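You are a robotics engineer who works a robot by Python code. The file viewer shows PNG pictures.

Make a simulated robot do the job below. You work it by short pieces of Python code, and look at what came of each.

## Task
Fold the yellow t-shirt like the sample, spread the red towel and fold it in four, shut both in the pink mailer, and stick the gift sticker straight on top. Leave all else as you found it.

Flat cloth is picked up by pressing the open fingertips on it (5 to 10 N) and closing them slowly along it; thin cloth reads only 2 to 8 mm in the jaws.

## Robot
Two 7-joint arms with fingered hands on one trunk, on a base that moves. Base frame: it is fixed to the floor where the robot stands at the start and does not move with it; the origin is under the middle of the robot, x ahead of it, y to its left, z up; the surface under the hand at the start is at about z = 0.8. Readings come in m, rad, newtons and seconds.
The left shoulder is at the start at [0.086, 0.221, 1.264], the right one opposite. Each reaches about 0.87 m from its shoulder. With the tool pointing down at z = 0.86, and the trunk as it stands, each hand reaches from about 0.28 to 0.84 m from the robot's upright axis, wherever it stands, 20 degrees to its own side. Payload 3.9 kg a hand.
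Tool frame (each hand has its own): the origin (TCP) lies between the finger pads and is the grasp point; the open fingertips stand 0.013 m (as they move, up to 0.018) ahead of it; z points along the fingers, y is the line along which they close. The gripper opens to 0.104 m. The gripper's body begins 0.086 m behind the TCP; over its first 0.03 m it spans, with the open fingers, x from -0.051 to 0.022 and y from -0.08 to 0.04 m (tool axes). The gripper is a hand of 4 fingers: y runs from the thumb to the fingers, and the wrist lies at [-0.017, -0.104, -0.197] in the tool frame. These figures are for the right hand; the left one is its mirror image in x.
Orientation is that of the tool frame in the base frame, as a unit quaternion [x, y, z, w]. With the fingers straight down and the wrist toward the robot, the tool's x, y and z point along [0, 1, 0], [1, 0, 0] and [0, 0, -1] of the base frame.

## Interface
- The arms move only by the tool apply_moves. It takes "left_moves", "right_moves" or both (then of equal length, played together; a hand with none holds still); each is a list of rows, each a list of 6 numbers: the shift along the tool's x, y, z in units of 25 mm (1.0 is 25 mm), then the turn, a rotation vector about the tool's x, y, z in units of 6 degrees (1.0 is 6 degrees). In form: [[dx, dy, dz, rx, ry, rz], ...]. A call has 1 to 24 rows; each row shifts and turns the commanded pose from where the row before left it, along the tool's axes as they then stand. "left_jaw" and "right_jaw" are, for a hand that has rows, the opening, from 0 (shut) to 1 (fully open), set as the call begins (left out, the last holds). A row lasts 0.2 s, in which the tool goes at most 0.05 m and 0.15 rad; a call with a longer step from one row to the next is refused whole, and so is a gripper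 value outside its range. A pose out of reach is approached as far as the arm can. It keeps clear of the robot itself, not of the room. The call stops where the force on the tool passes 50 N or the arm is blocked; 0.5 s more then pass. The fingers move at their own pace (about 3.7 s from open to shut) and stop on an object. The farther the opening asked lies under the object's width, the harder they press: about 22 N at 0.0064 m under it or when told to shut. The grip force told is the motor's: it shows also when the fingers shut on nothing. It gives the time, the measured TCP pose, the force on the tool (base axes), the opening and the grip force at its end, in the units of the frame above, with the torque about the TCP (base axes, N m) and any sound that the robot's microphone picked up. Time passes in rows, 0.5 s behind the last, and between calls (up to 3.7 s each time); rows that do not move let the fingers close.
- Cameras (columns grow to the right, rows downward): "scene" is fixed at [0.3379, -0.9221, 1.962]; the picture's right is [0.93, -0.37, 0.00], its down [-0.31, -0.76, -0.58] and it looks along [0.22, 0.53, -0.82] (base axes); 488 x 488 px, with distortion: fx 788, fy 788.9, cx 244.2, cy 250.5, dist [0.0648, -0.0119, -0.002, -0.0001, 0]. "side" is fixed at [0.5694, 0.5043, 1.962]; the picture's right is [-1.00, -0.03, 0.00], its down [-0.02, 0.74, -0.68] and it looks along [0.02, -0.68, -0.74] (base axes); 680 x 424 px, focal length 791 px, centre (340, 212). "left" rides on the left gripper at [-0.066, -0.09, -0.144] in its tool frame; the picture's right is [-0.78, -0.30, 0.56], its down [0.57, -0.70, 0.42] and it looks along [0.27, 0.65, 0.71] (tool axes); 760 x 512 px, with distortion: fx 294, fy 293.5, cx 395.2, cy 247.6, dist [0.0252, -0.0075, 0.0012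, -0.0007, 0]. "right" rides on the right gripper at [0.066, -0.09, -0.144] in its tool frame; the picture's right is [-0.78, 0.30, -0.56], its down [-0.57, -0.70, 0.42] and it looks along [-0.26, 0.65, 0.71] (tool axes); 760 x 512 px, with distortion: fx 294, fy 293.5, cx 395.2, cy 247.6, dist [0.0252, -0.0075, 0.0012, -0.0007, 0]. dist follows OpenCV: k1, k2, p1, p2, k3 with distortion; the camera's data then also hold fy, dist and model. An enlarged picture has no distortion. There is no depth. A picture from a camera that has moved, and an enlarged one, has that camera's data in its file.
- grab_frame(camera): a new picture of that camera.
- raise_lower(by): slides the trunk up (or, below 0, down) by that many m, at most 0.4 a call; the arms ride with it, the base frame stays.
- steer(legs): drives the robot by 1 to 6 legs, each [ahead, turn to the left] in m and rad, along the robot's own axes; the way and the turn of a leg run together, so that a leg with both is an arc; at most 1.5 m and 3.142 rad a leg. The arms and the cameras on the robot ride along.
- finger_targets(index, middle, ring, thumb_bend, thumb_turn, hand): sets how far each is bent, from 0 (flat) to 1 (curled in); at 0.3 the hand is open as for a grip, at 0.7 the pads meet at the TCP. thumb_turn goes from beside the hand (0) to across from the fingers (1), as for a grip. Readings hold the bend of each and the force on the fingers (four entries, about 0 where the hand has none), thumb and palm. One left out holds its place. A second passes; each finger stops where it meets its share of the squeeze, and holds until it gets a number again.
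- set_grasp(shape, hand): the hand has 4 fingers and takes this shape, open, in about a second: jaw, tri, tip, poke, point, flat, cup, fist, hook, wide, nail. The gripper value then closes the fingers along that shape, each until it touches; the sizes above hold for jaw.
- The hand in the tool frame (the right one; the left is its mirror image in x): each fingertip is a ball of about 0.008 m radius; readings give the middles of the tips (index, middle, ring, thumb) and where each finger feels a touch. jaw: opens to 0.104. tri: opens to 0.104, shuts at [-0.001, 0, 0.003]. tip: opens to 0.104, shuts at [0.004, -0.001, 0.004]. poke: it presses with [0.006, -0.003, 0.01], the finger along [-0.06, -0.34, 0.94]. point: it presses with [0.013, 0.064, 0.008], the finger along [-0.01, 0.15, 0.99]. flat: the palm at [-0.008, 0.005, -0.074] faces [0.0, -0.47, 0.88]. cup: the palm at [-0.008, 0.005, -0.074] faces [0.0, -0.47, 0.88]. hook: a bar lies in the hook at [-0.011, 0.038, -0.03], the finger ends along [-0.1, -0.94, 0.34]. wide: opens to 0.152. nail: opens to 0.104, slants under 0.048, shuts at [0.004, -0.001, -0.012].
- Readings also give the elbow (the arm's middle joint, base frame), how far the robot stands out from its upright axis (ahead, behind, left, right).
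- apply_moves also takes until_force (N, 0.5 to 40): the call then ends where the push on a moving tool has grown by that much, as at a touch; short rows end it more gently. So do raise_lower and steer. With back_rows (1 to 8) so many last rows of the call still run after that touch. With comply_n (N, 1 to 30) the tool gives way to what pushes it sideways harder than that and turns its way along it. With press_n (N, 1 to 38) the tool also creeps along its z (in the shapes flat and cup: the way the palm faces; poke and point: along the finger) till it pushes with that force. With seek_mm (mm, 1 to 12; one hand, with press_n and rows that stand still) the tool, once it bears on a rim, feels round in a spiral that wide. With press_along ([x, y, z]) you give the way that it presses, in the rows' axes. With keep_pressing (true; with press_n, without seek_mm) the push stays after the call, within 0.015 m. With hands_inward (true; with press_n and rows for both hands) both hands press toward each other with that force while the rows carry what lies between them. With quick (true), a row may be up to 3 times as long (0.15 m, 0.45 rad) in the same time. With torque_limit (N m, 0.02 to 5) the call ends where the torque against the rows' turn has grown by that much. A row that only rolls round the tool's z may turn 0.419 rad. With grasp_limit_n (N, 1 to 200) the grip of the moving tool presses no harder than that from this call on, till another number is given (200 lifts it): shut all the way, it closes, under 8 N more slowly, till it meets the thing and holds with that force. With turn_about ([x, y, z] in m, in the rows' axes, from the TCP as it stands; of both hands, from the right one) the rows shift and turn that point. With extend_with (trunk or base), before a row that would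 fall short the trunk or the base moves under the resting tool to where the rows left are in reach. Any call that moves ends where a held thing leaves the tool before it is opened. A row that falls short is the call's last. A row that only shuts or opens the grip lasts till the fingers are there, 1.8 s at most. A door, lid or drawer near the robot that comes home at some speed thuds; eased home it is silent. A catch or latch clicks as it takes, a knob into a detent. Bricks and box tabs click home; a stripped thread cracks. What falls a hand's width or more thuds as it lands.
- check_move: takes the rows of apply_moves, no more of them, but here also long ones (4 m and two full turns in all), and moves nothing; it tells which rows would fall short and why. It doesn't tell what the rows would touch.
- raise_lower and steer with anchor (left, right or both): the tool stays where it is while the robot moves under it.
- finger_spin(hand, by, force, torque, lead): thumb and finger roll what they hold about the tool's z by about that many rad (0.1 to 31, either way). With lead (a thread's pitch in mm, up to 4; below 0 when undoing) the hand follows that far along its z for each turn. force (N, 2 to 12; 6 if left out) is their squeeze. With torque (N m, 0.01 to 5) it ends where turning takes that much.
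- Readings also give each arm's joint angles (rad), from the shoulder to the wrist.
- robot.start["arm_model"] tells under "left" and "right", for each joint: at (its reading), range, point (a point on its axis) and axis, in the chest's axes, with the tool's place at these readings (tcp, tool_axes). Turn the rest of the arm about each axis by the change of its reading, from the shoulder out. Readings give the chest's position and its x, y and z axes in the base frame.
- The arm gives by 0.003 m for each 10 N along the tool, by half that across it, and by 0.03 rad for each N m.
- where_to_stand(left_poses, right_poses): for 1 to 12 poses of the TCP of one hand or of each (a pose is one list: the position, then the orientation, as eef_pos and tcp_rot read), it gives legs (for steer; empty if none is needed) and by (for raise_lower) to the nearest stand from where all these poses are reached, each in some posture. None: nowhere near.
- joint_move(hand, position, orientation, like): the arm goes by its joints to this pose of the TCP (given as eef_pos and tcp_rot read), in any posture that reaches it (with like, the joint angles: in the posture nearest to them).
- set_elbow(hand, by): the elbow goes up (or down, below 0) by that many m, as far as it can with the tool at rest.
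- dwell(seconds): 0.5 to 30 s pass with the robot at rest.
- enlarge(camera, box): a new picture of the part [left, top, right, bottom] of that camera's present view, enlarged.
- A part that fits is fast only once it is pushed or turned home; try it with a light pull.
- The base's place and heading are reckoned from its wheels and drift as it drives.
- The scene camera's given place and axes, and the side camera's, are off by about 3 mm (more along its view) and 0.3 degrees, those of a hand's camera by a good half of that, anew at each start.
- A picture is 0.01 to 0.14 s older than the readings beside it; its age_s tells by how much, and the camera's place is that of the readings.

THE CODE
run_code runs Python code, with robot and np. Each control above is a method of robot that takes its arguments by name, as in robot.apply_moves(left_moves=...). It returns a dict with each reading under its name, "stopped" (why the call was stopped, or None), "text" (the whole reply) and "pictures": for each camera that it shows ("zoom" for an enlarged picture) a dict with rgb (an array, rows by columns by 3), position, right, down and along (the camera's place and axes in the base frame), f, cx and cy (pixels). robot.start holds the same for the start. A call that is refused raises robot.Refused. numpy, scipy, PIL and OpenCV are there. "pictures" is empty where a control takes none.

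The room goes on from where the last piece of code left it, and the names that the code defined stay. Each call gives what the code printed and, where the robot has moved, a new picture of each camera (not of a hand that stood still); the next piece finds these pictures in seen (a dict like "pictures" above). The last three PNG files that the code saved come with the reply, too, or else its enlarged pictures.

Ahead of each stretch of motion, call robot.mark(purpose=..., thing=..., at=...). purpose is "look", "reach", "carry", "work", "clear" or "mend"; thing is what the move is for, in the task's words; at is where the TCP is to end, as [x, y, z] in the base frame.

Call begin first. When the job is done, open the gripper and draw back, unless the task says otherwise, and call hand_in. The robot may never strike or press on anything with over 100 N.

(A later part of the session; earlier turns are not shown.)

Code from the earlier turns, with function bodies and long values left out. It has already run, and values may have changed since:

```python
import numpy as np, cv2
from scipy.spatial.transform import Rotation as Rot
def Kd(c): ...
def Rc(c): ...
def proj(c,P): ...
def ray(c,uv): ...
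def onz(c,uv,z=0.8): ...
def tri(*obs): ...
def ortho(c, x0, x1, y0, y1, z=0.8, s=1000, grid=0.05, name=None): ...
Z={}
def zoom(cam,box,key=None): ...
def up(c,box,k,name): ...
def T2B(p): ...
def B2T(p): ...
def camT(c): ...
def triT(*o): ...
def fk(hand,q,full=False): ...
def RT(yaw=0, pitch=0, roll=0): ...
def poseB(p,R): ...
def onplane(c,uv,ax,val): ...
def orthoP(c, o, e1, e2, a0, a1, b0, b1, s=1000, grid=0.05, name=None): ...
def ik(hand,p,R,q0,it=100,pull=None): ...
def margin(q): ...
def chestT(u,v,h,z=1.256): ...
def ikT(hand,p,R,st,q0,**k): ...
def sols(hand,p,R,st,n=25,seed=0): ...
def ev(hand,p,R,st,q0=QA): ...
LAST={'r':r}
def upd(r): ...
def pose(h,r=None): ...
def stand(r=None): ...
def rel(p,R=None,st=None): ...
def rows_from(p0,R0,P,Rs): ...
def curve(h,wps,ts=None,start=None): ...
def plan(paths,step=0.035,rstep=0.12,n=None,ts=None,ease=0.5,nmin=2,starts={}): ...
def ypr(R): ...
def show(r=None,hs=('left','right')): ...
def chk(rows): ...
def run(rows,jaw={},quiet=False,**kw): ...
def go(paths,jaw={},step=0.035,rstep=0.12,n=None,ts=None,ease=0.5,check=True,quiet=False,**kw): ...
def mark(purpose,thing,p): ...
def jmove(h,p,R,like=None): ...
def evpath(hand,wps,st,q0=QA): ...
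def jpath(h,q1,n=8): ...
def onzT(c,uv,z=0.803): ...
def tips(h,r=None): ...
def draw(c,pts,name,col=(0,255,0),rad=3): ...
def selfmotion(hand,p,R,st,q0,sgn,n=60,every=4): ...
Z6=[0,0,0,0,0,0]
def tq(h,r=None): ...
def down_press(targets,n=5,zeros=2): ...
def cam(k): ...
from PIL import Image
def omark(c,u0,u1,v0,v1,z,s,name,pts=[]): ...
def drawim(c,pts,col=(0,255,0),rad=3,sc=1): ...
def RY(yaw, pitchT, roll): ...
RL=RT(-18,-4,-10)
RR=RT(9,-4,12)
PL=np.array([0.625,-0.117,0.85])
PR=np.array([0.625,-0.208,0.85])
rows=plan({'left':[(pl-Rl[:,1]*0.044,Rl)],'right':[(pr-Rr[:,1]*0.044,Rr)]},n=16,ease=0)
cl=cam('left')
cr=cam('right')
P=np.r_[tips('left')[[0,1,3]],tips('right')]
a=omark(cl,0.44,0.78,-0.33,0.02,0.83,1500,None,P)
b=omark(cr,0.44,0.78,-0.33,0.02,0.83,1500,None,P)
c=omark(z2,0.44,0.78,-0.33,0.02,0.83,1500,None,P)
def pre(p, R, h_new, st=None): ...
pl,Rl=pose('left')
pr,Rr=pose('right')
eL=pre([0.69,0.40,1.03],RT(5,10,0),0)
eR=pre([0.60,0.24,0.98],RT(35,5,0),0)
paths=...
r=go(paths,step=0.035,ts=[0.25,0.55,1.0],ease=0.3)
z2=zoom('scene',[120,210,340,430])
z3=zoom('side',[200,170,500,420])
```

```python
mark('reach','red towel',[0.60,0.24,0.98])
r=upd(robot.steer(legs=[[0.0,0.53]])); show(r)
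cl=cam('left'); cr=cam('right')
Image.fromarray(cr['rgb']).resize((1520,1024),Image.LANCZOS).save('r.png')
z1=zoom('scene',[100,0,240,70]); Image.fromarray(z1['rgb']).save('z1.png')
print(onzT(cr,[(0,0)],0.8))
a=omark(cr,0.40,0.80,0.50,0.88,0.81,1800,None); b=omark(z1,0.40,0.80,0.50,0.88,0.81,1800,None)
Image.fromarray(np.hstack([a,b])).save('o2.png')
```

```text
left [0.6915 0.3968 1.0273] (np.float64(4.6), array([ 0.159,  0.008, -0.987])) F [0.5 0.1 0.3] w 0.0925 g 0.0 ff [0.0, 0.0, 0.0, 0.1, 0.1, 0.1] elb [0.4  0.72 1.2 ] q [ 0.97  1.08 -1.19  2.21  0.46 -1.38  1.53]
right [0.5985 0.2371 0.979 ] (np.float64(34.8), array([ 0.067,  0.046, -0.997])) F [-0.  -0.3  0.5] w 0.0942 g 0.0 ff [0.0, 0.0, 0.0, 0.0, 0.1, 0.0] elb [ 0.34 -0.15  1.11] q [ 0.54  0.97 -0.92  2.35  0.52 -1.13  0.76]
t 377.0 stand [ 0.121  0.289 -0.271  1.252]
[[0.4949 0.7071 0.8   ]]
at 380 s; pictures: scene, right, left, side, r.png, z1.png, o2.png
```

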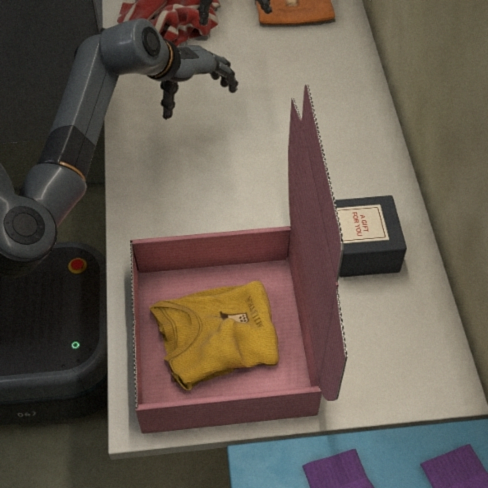

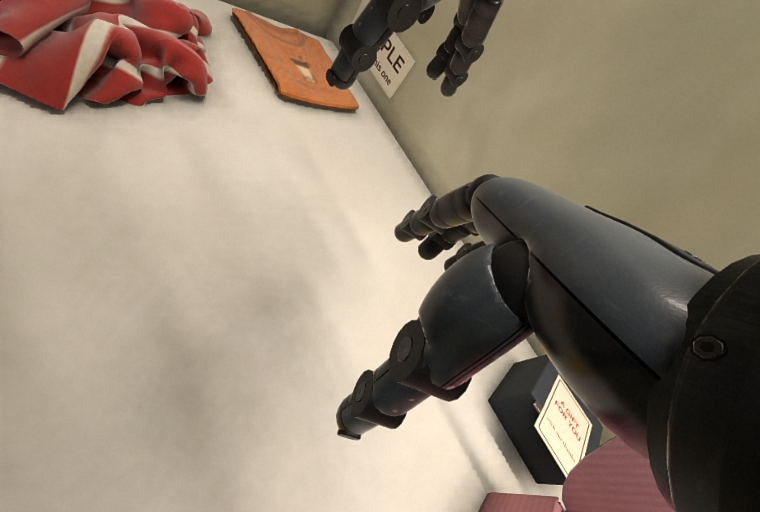

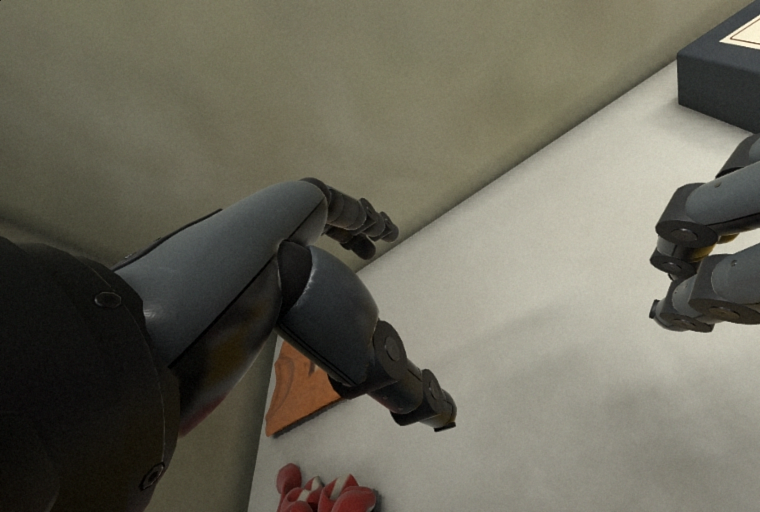

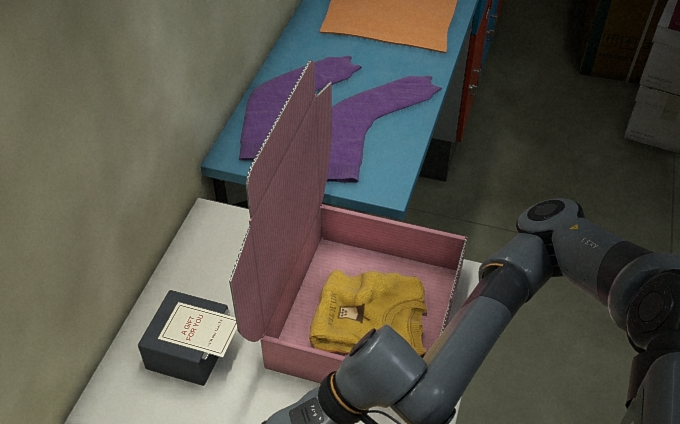

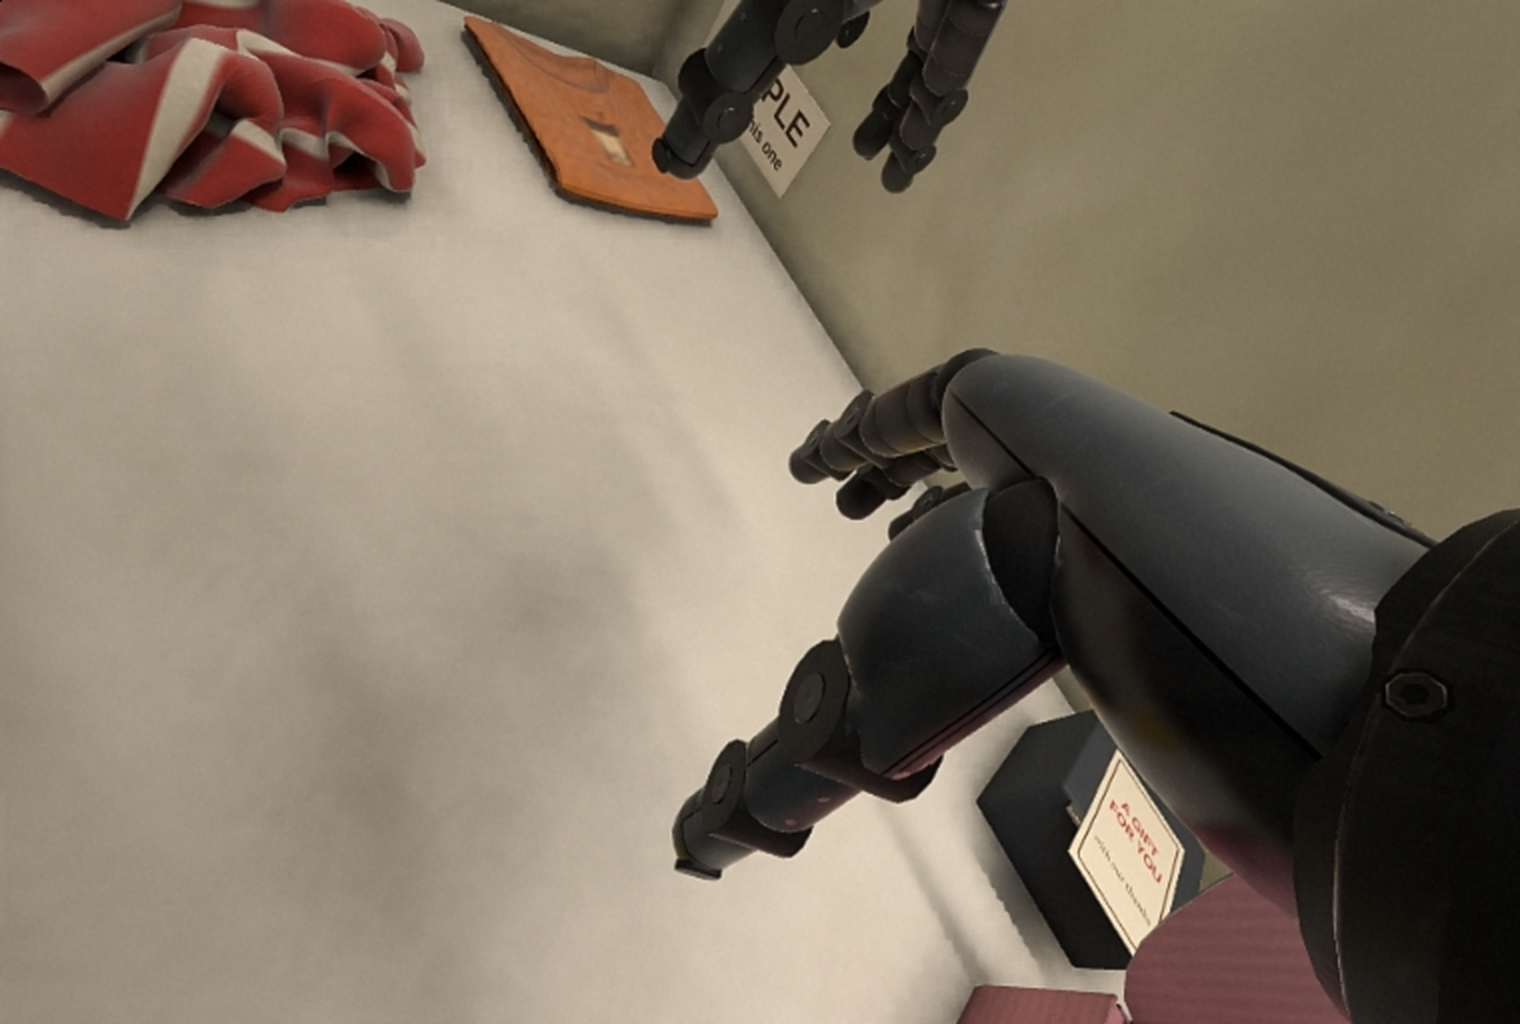

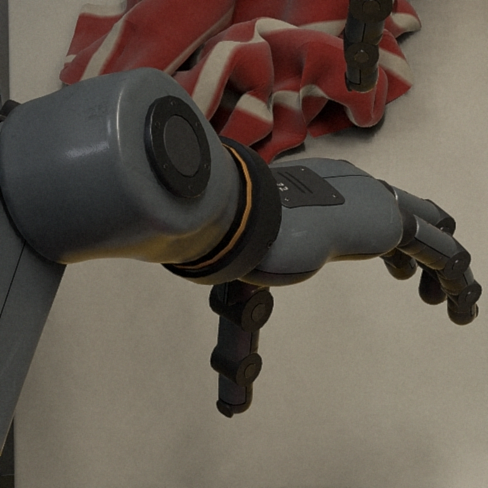

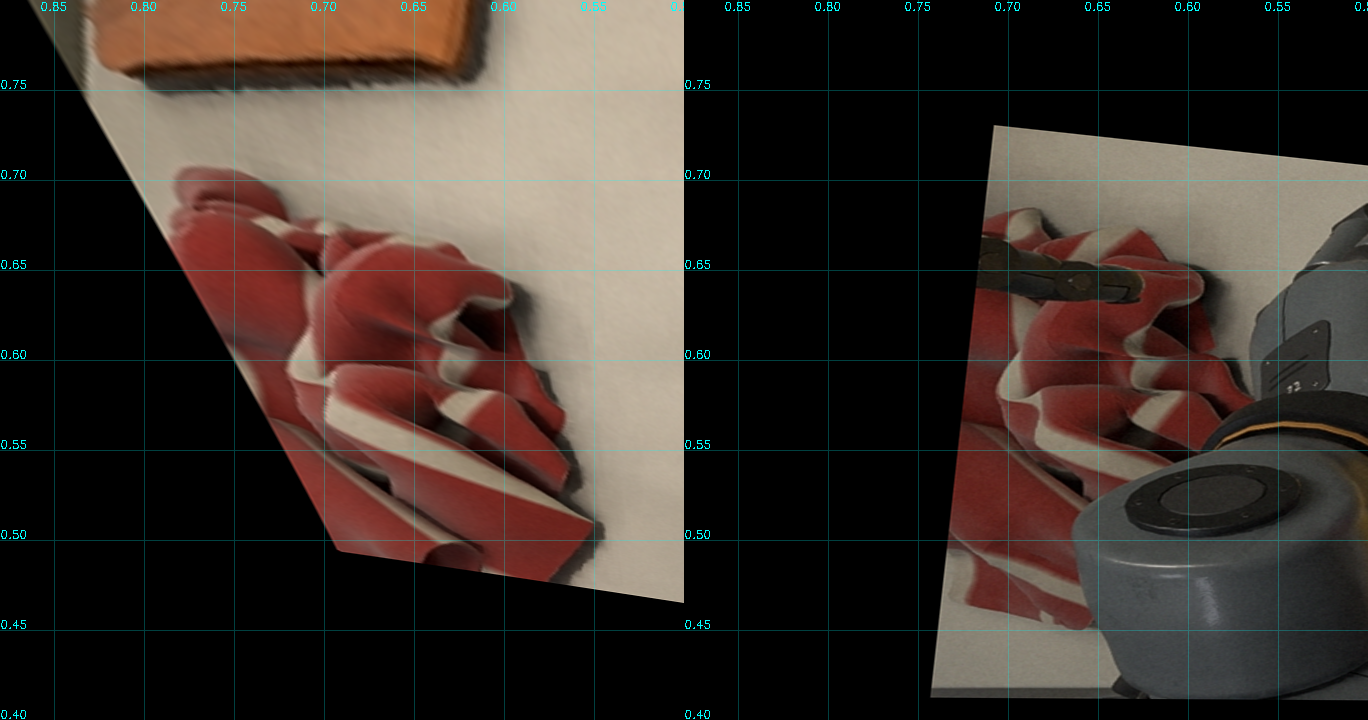

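```python
print([k for k in Z.keys()])
ims=[]
for nm in ('LC','RC','S'):
    c=globals()[nm]; print(nm,B2T(c['position']).round(3))
    ims.append(omark(c,0.40,0.76,0.50,0.88,0.815,1400,None))
Image.fromarray(np.hstack(ims)).save('o2.png')
z1=zoom('right',[0,0,230,130]); Image.fromarray(z1['rgb']).save('z1.png')
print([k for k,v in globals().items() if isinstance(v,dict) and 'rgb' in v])
```

```text
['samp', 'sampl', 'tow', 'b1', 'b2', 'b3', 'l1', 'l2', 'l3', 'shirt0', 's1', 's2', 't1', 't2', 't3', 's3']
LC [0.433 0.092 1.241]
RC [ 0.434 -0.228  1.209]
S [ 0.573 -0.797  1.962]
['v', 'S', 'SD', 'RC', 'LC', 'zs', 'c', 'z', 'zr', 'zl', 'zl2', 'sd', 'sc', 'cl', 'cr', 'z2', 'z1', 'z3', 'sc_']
at 382 s; pictures: o2.png, z1.png
```

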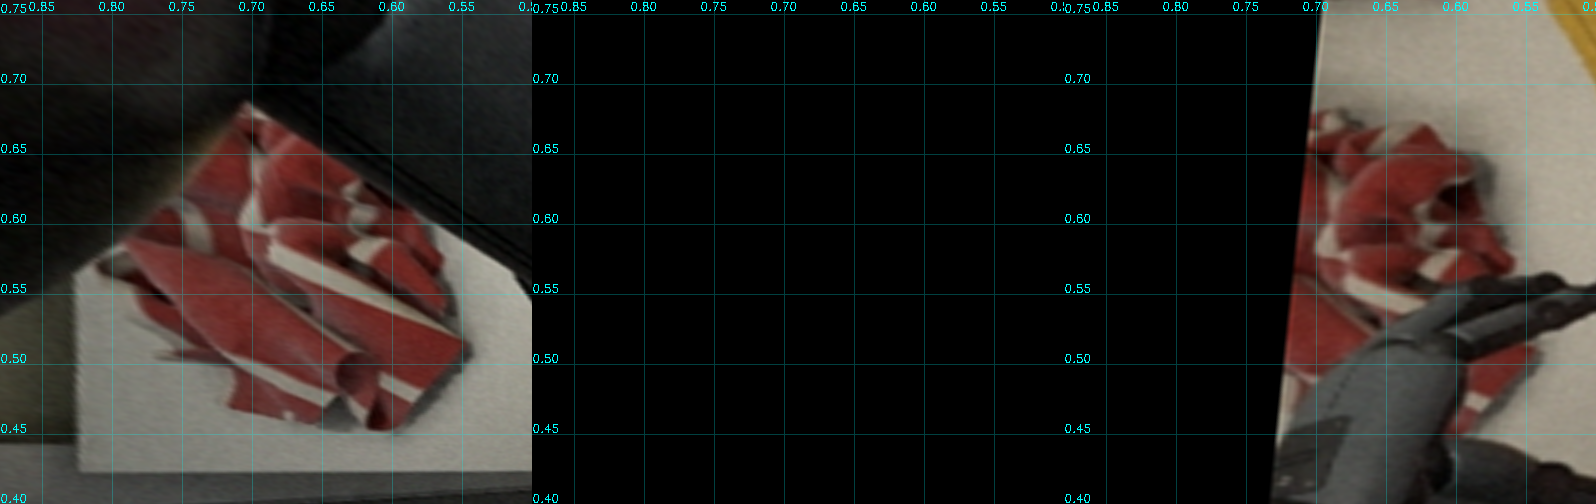

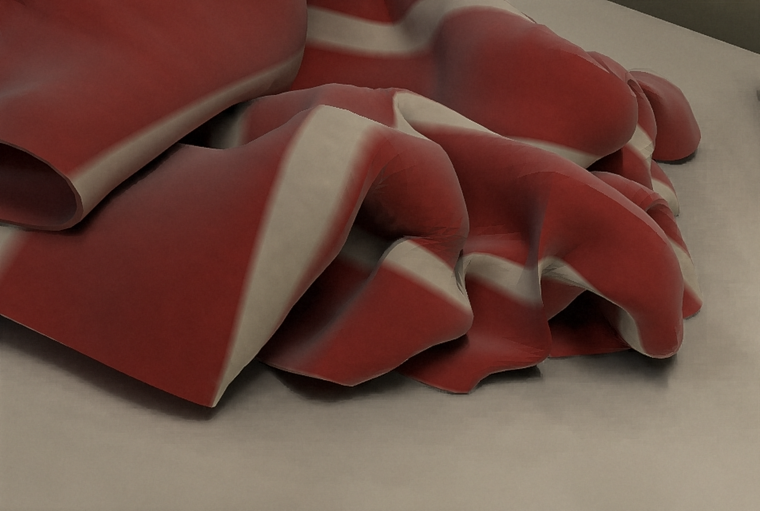

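```python
for k in ('tow','t1','t2','t3'): print(k,B2T(Z[k]['position']).round(3),Z[k]['rgb'].shape)
def fit(im,h=512): return cv2.resize(im,(int(im.shape[1]*h/im.shape[0]),h))
Image.fromarray(np.hstack([fit(Z['tow']['rgb']),fit(Z['t1']['rgb'])])).save('a.png')
Image.fromarray(np.hstack([fit(Z['t2']['rgb']),fit(Z['t3']['rgb'])])).save('b.png')
print(onzT(z1,[(352,385),(215,407),(265,360),(470,325),(468,392)],0.808).round(3))
```

```text
tow [0.433 0.092 1.241] (511, 760, 3)
t1 [0.454 0.184 1.209] (511, 760, 3)
t2 [0.21  0.389 1.242] (511, 760, 3)
t3 [0.274 0.354 1.133] (511, 760, 3)
[[0.543 0.566 0.808]
 [0.511 0.552 0.808]
 [0.525 0.573 0.808]
 [0.582 0.6   0.808]
 [0.573 0.568 0.808]]
at 382 s; pictures: a.png, b.png
```

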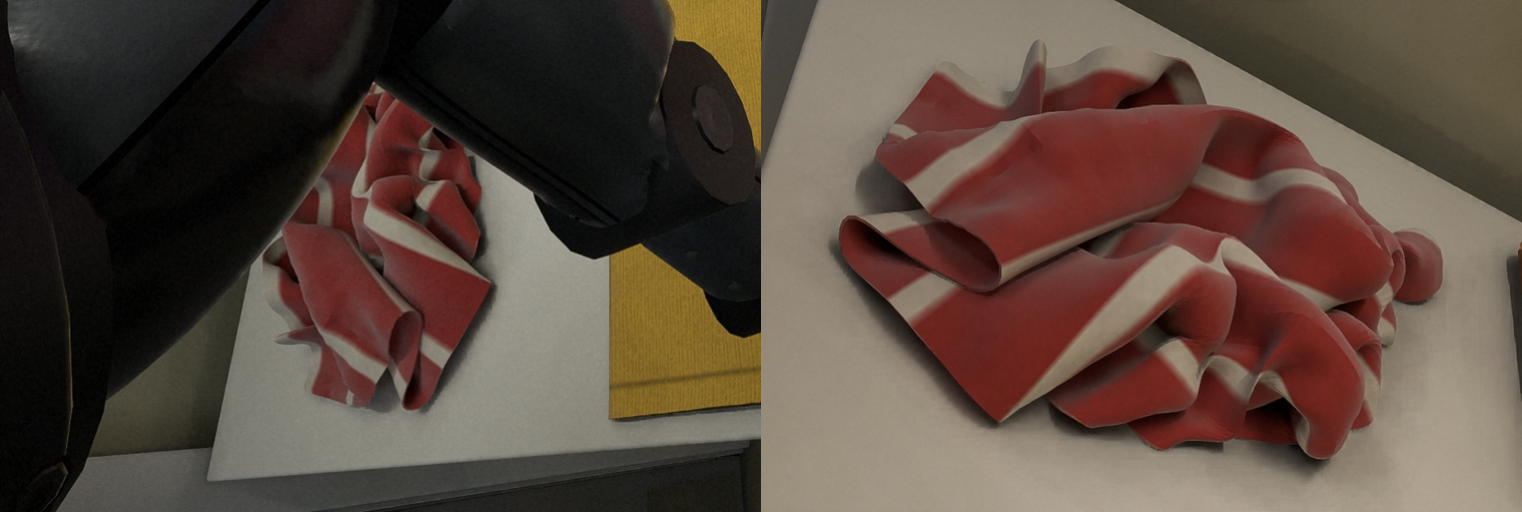

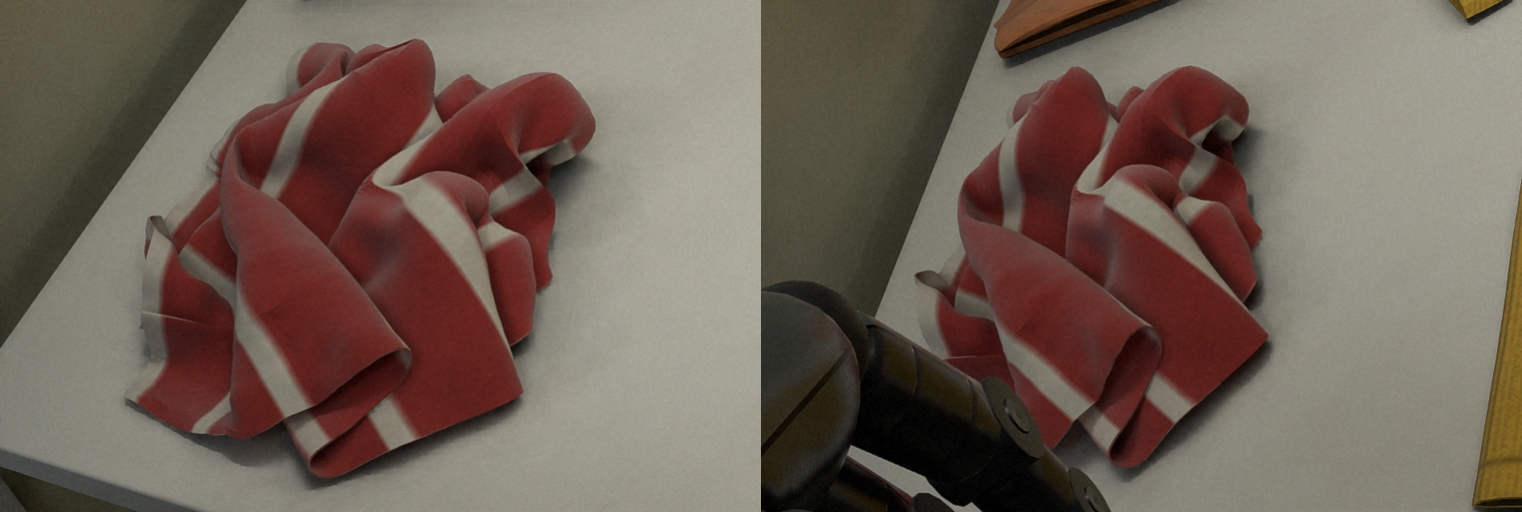

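```python
za=zoom('right',[30,40,157,125]); 
im=np.clip(za['rgb'].astype(float)*1.6,0,255).astype(np.uint8)
Image.fromarray(im).resize((1520,1022),Image.LANCZOS).save('z1.png')
im=Z['t1']['rgb'][200:480,200:520]; Image.fromarray(np.clip(im*1.6,0,255).astype(np.uint8)).resize((1120,980),Image.LANCZOS).save('a.png')
```

```text
at 384 s; pictures: z1.png, a.png
```

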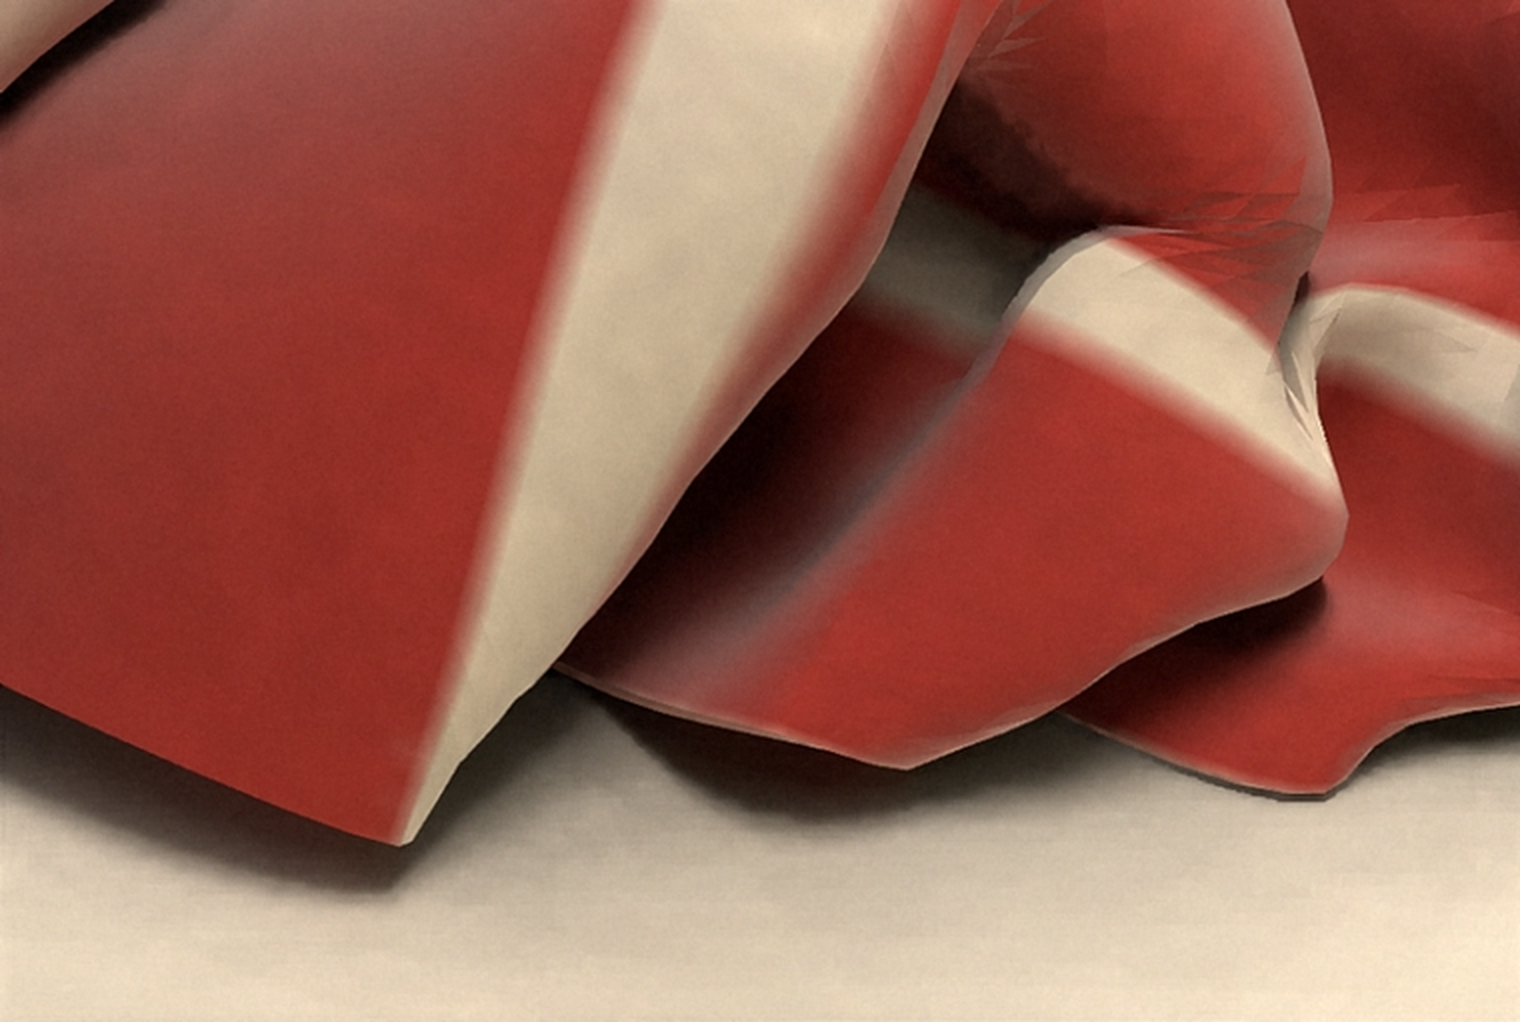

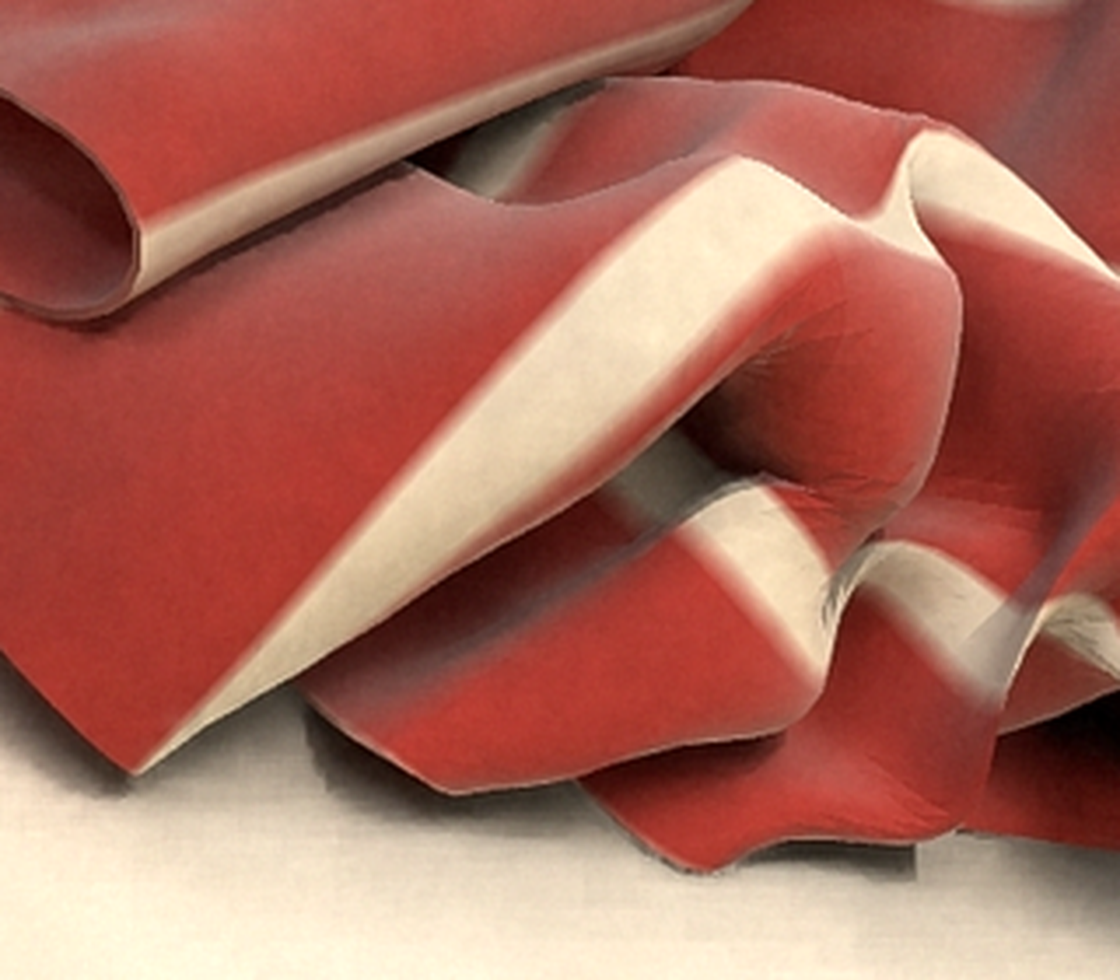

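```python
st=stand(); ql=np.array(LAST['r']['left_joint angles']); qr=np.array(LAST['r']['right_joint angles'])
B_=triT((Z['t2'],(127,400)),(Z['t1'],(178,63))); T_=triT((Z['t2'],(522,393)),(Z['t1'],(240,422))); print(B_,T_)
wl=[([0.70,0.53,0.945],RT(8,6,0)),([0.62,0.68,0.925],RT(12,3,0)),([0.478,0.722,0.868],RT(12,0,0))]
wr=[([0.575,0.33,0.93],RT(42,4,0)),([0.545,0.47,0.905],RT(50,2,0)),([0.512,0.572,0.868],RT(52,0,0))]
evpath('left',wl,st,ql); evpath('right',wr,st,qr)
rowsT=plan({'left':wl,'right':wr},step=0.038,ts=[0.33,0.66,1.0],ease=0.3); print(len(rowsT['left']),chk(rowsT))
```

```text
(array([0.4636, 0.7549, 0.7992]), [0.0044, 0.0044]) (array([0.5159, 0.5716, 0.7973]), [0.0041, 0.0041])
   left [0.7   0.53  0.945] e0.000 m0.43 j4 axis0.48 elb[0.31 0.76 1.14] q[ 0.4  1.1 -0.8  2.1  0.4 -1.1  1.3]
   left [0.62  0.68  0.925] e0.000 m0.36 j4 axis0.51 elb[0.21 0.8  1.24] q[-0.1  1.6 -0.5  2.2  0.5 -0.7  1.3]
   left [0.478 0.722 0.868] e0.000 m0.22 j4 axis0.41 elb[0.02 0.69 1.09] q[-0.7  0.7  0.2  2.3  0.4 -0.9  0.5]
   right [0.575 0.33  0.93 ] e0.000 m0.33 j4 axis0.37 elb[ 0.37 -0.08  1.07] q[ 0.6  0.7 -1.1  2.2  0.4 -1.1  0.7]
   right [0.545 0.47  0.905] e0.000 m0.65 j4 axis0.34 elb[0.42 0.03 1.07] q[ 0.8  0.3 -1.3  1.9  0.4 -1.1  0.8]
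   right [0.512 0.572 0.868] e0.000 m0.40 j2 axis0.32 elb[0.43 0.13 1.08] q[ 1.  -0.  -1.5  1.5  0.4 -1.1  0.9]
19 every row is in reach
at 386 s; pictures: scene, side
```

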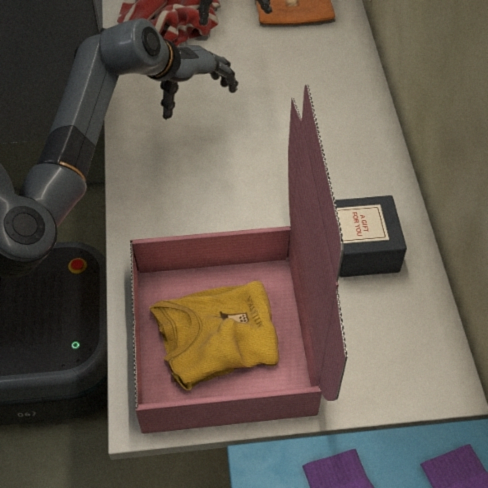

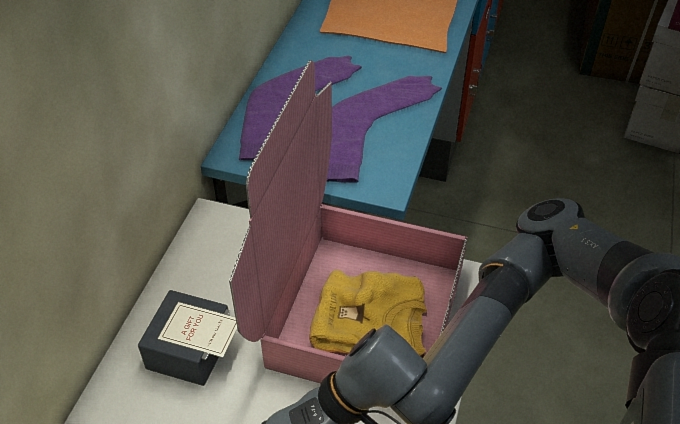

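```python
wr=[([0.56,0.31,0.905],RT(42,3,0)),([0.525,0.45,0.872],RT(50,1,0)),([0.507,0.556,0.858],RT(52,0,0))]
rows=plan({'right':wr},step=0.038,ts=[0.3,0.68,1.0],ease=0.4); t=chk(rows); print(len(rows['right']),t)
if 'would fall short' not in t:
    mark('reach','red towel',[0.51,0.565,0.812])
    r=run(rows,jaw={'right':0.48})
    cr=cam('right'); P=tips('right'); print(P.round(3))
    z1=zoom('scene',[100,0,240,70])
    a=omark(cr,0.40,0.74,0.48,0.86,0.808,1900,None,P); b=omark(z1,0.40,0.74,0.48,0.86,0.808,1900,None,P)
    Image.fromarray(np.hstack([a,b])).save('o2.png')
    Image.fromarray(cr['rgb']).resize((1520,1024),Image.LANCZOS).save('r.png')
```

```text
14 every row is in reach
left [0.6914 0.3966 1.0273] (np.float64(4.6), array([ 0.159,  0.008, -0.987])) F [0.4 0.  0.1] w 0.0925 g 0.0 ff [0.1, 0.0, 0.0, 0.0, 0.0, 0.1] elb [0.4  0.72 1.2 ] q [ 0.97  1.08 -1.19  2.22  0.46 -1.38  1.53]
right [0.5075 0.5538 0.8575] (np.float64(51.9), array([ 0.004, -0.003, -1.   ])) F [-0.   0.1  0.4] w 0.0494 g 0.0 ff [0.0, 0.0, 0.0, 0.0, 0.0, 0.0] elb [0.39 0.12 1.04] q [ 0.75 -0.   -1.38  1.54  0.26 -1.12  0.79]
   right joints allow a turn about the tool's z of : [0.524, -1.047]
t 392.7 stand [ 0.121  0.289 -0.156  1.252]
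[[0.52  0.586 0.854]
 [0.536 0.573 0.854]
 [0.553 0.56  0.857]
 [0.487 0.528 0.854]]
at 394 s; pictures: scene, right, side, o2.png, r.png
```

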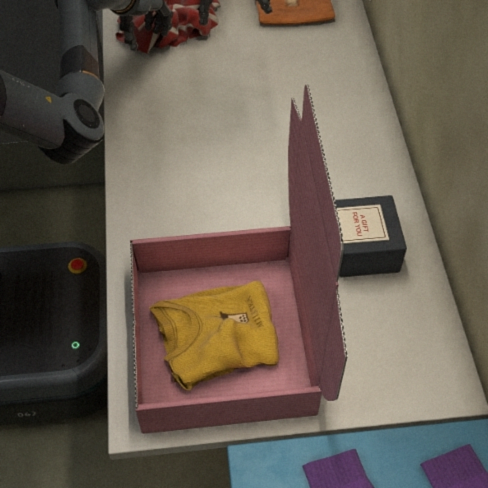

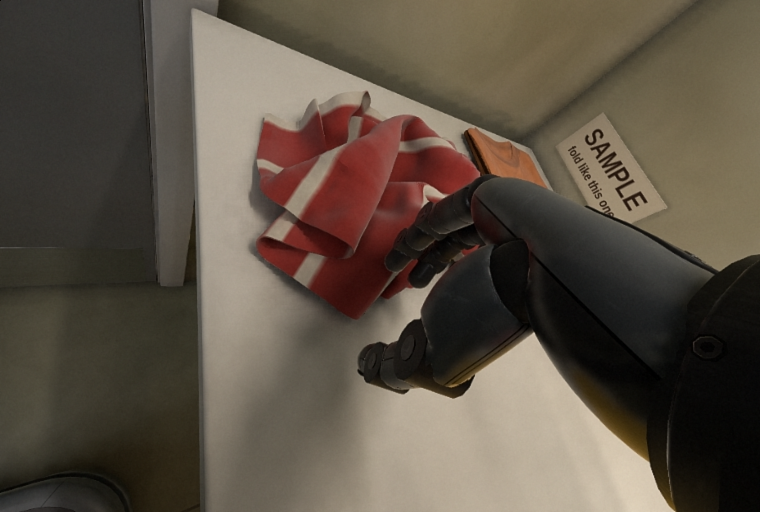

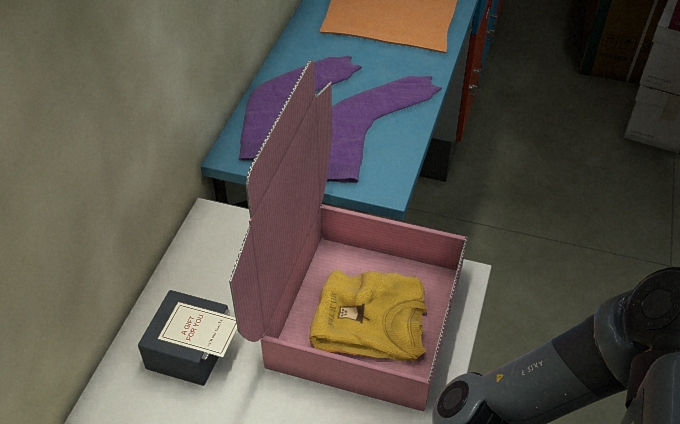

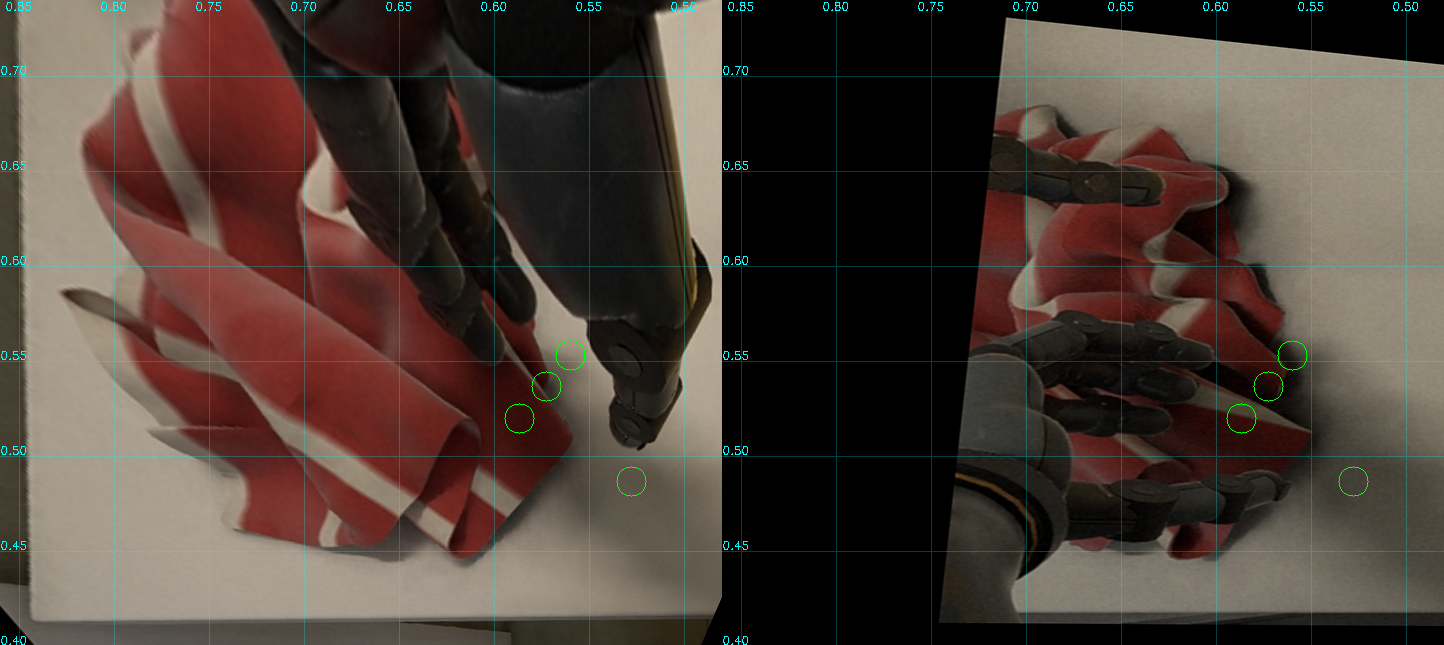

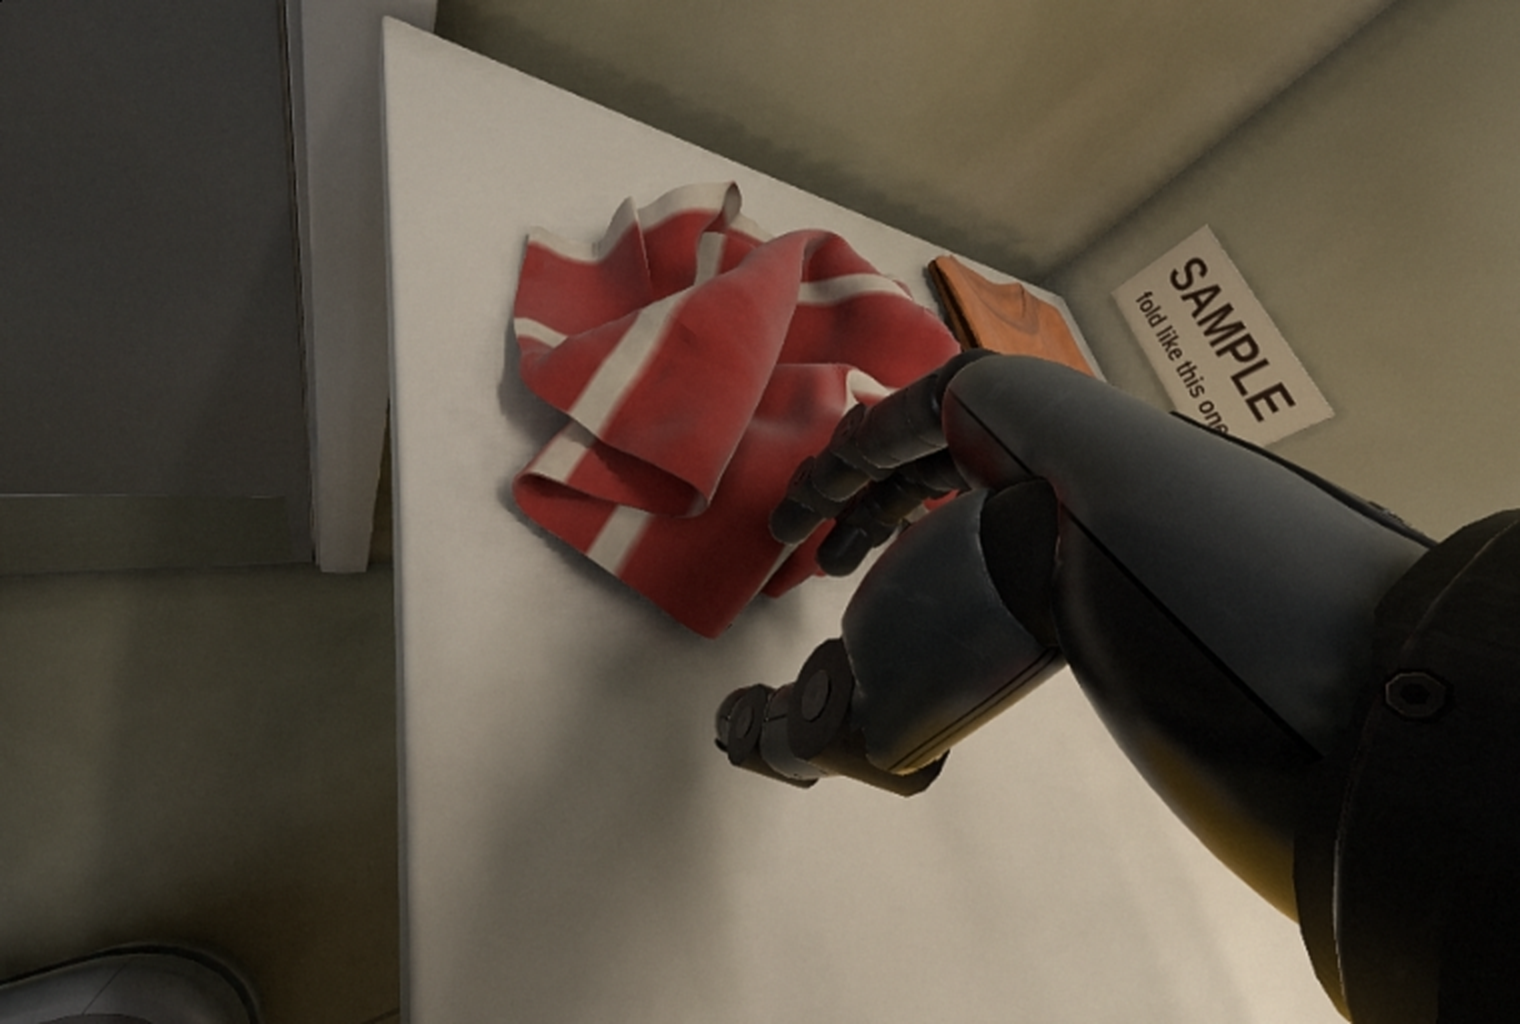

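```python
RR=RT(52,-8,-3)
mark('reach','red towel',[0.535,0.555,0.818])
r=go({'right':[([0.527,0.554,0.848],RR),([0.535,0.555,0.832],RR)]},n=3,ease=0.2,quiet=True)
r=down_press({'right':([0.535,0.555,0.8195],RR)},n=5,zeros=2)
print(r['stopped'],pose('right')[0],tq('right'),tips('right').round(3))
if -tq('right')[0][2]<3:
    r=run({'right':[Z6]*2},press_n=5,quiet=True); print(pose('right')[0],tq('right'))
pr,Rr=pose('right')
mark('work','red towel',[0.61,0.12,0.816])
rows=plan({'right':[([0.555,0.42,pr[2]],RT(48,-8,-3))]},n=7,ease=0.3)
r=run(rows,press_n=5)
cr=cam('right'); P=tips('right'); print(P.round(3))
z1=zoom('scene',[90,0,290,150])
a=omark(cr,0.40,0.78,0.32,0.86,0.808,1400,None,P); b=omark(z1,0.40,0.78,0.32,0.86,0.808,1400,None,P)
Image.fromarray(np.hstack([a,b])).save('o2.png')
```

```text
None [0.535  0.5546 0.8192] (array([-0.21,  0.09, -2.53]), array([-0.024,  0.042, -0.035])) [[0.547 0.586 0.81 ]
 [0.563 0.573 0.811]
 [0.58  0.56  0.815]
 [0.514 0.528 0.821]]
[0.535  0.555  0.8187] (array([-0.37, -0.08, -4.42]), array([-0.107,  0.055, -0.022]))
left [0.6914 0.3962 1.0274] (np.float64(4.6), array([ 0.159,  0.008, -0.987])) F [0.1 0.  0.2] w 0.0925 g 0.2 ff [0.0, 0.0, 0.0, 0.0, 0.0, 0.1] elb [0.4  0.72 1.2 ] q [ 0.97  1.08 -1.19  2.22  0.46 -1.38  1.53]
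right [0.5557 0.4199 0.8203] (np.float64(48.3), array([-0.053, -0.133, -0.99 ])) F [ 0.4 -0.1  0.4] w 0.0494 g 0.0 ff [0.0, 0.1, 0.0, 0.0, 0.0, 0.0] elb [0.42 0.02 1.07] q [ 0.83  0.36 -1.43  1.73  0.45 -1.1   0.8 ]
   right joints allow a turn about the tool's z of : [1.396, -0.873]
t 402.3 stand [ 0.121  0.289 -0.156  1.252]
[[0.57  0.449 0.811]
 [0.585 0.436 0.813]
 [0.601 0.423 0.816]
 [0.533 0.395 0.822]]
at 404 s; pictures: scene, right, side, o2.png
```

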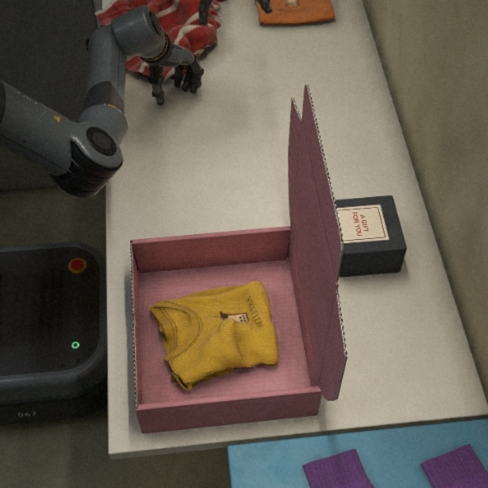

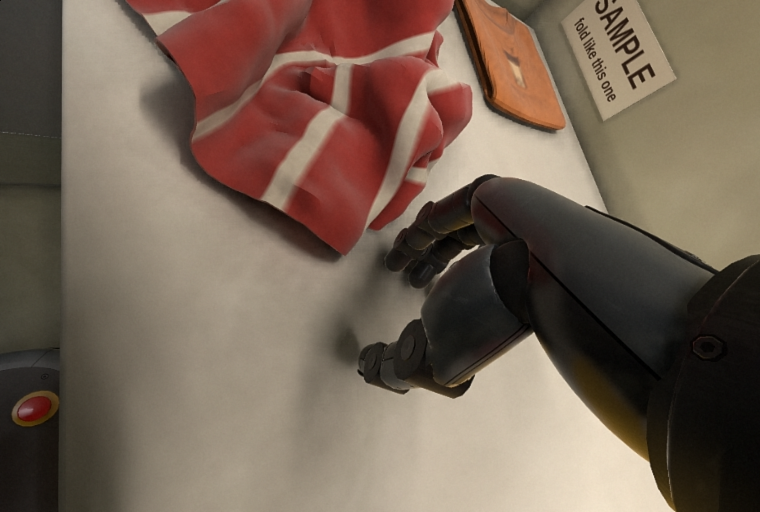

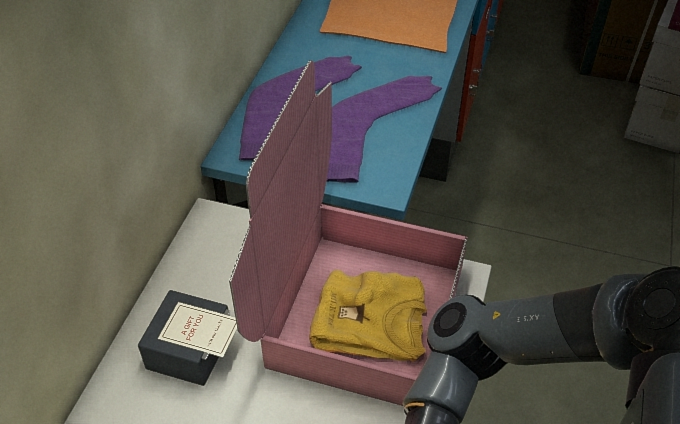

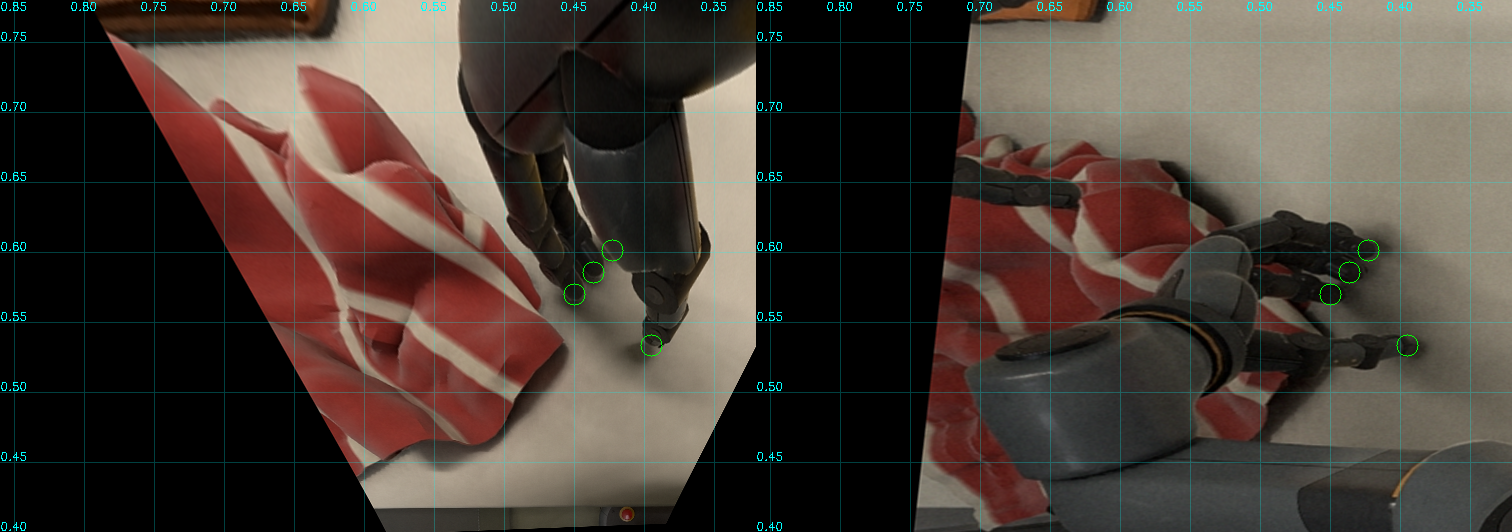

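```python
z1=zoom('scene',[85,0,235,100]); Image.fromarray(np.clip(z1['rgb']*1.5,0,255).astype(np.uint8)).resize((976,976)).save('z1.png')
za=zoom('right',[90,0,480,270]); Image.fromarray(np.clip(za['rgb']*1.3,0,255).astype(np.uint8)).resize((1520,1022),Image.LANCZOS).save('za.png')
cl=cam('left'); Image.fromarray(cl['rgb']).save('l.png')
```

```text
at 408 s; pictures: z1.png, za.png, l.png
```

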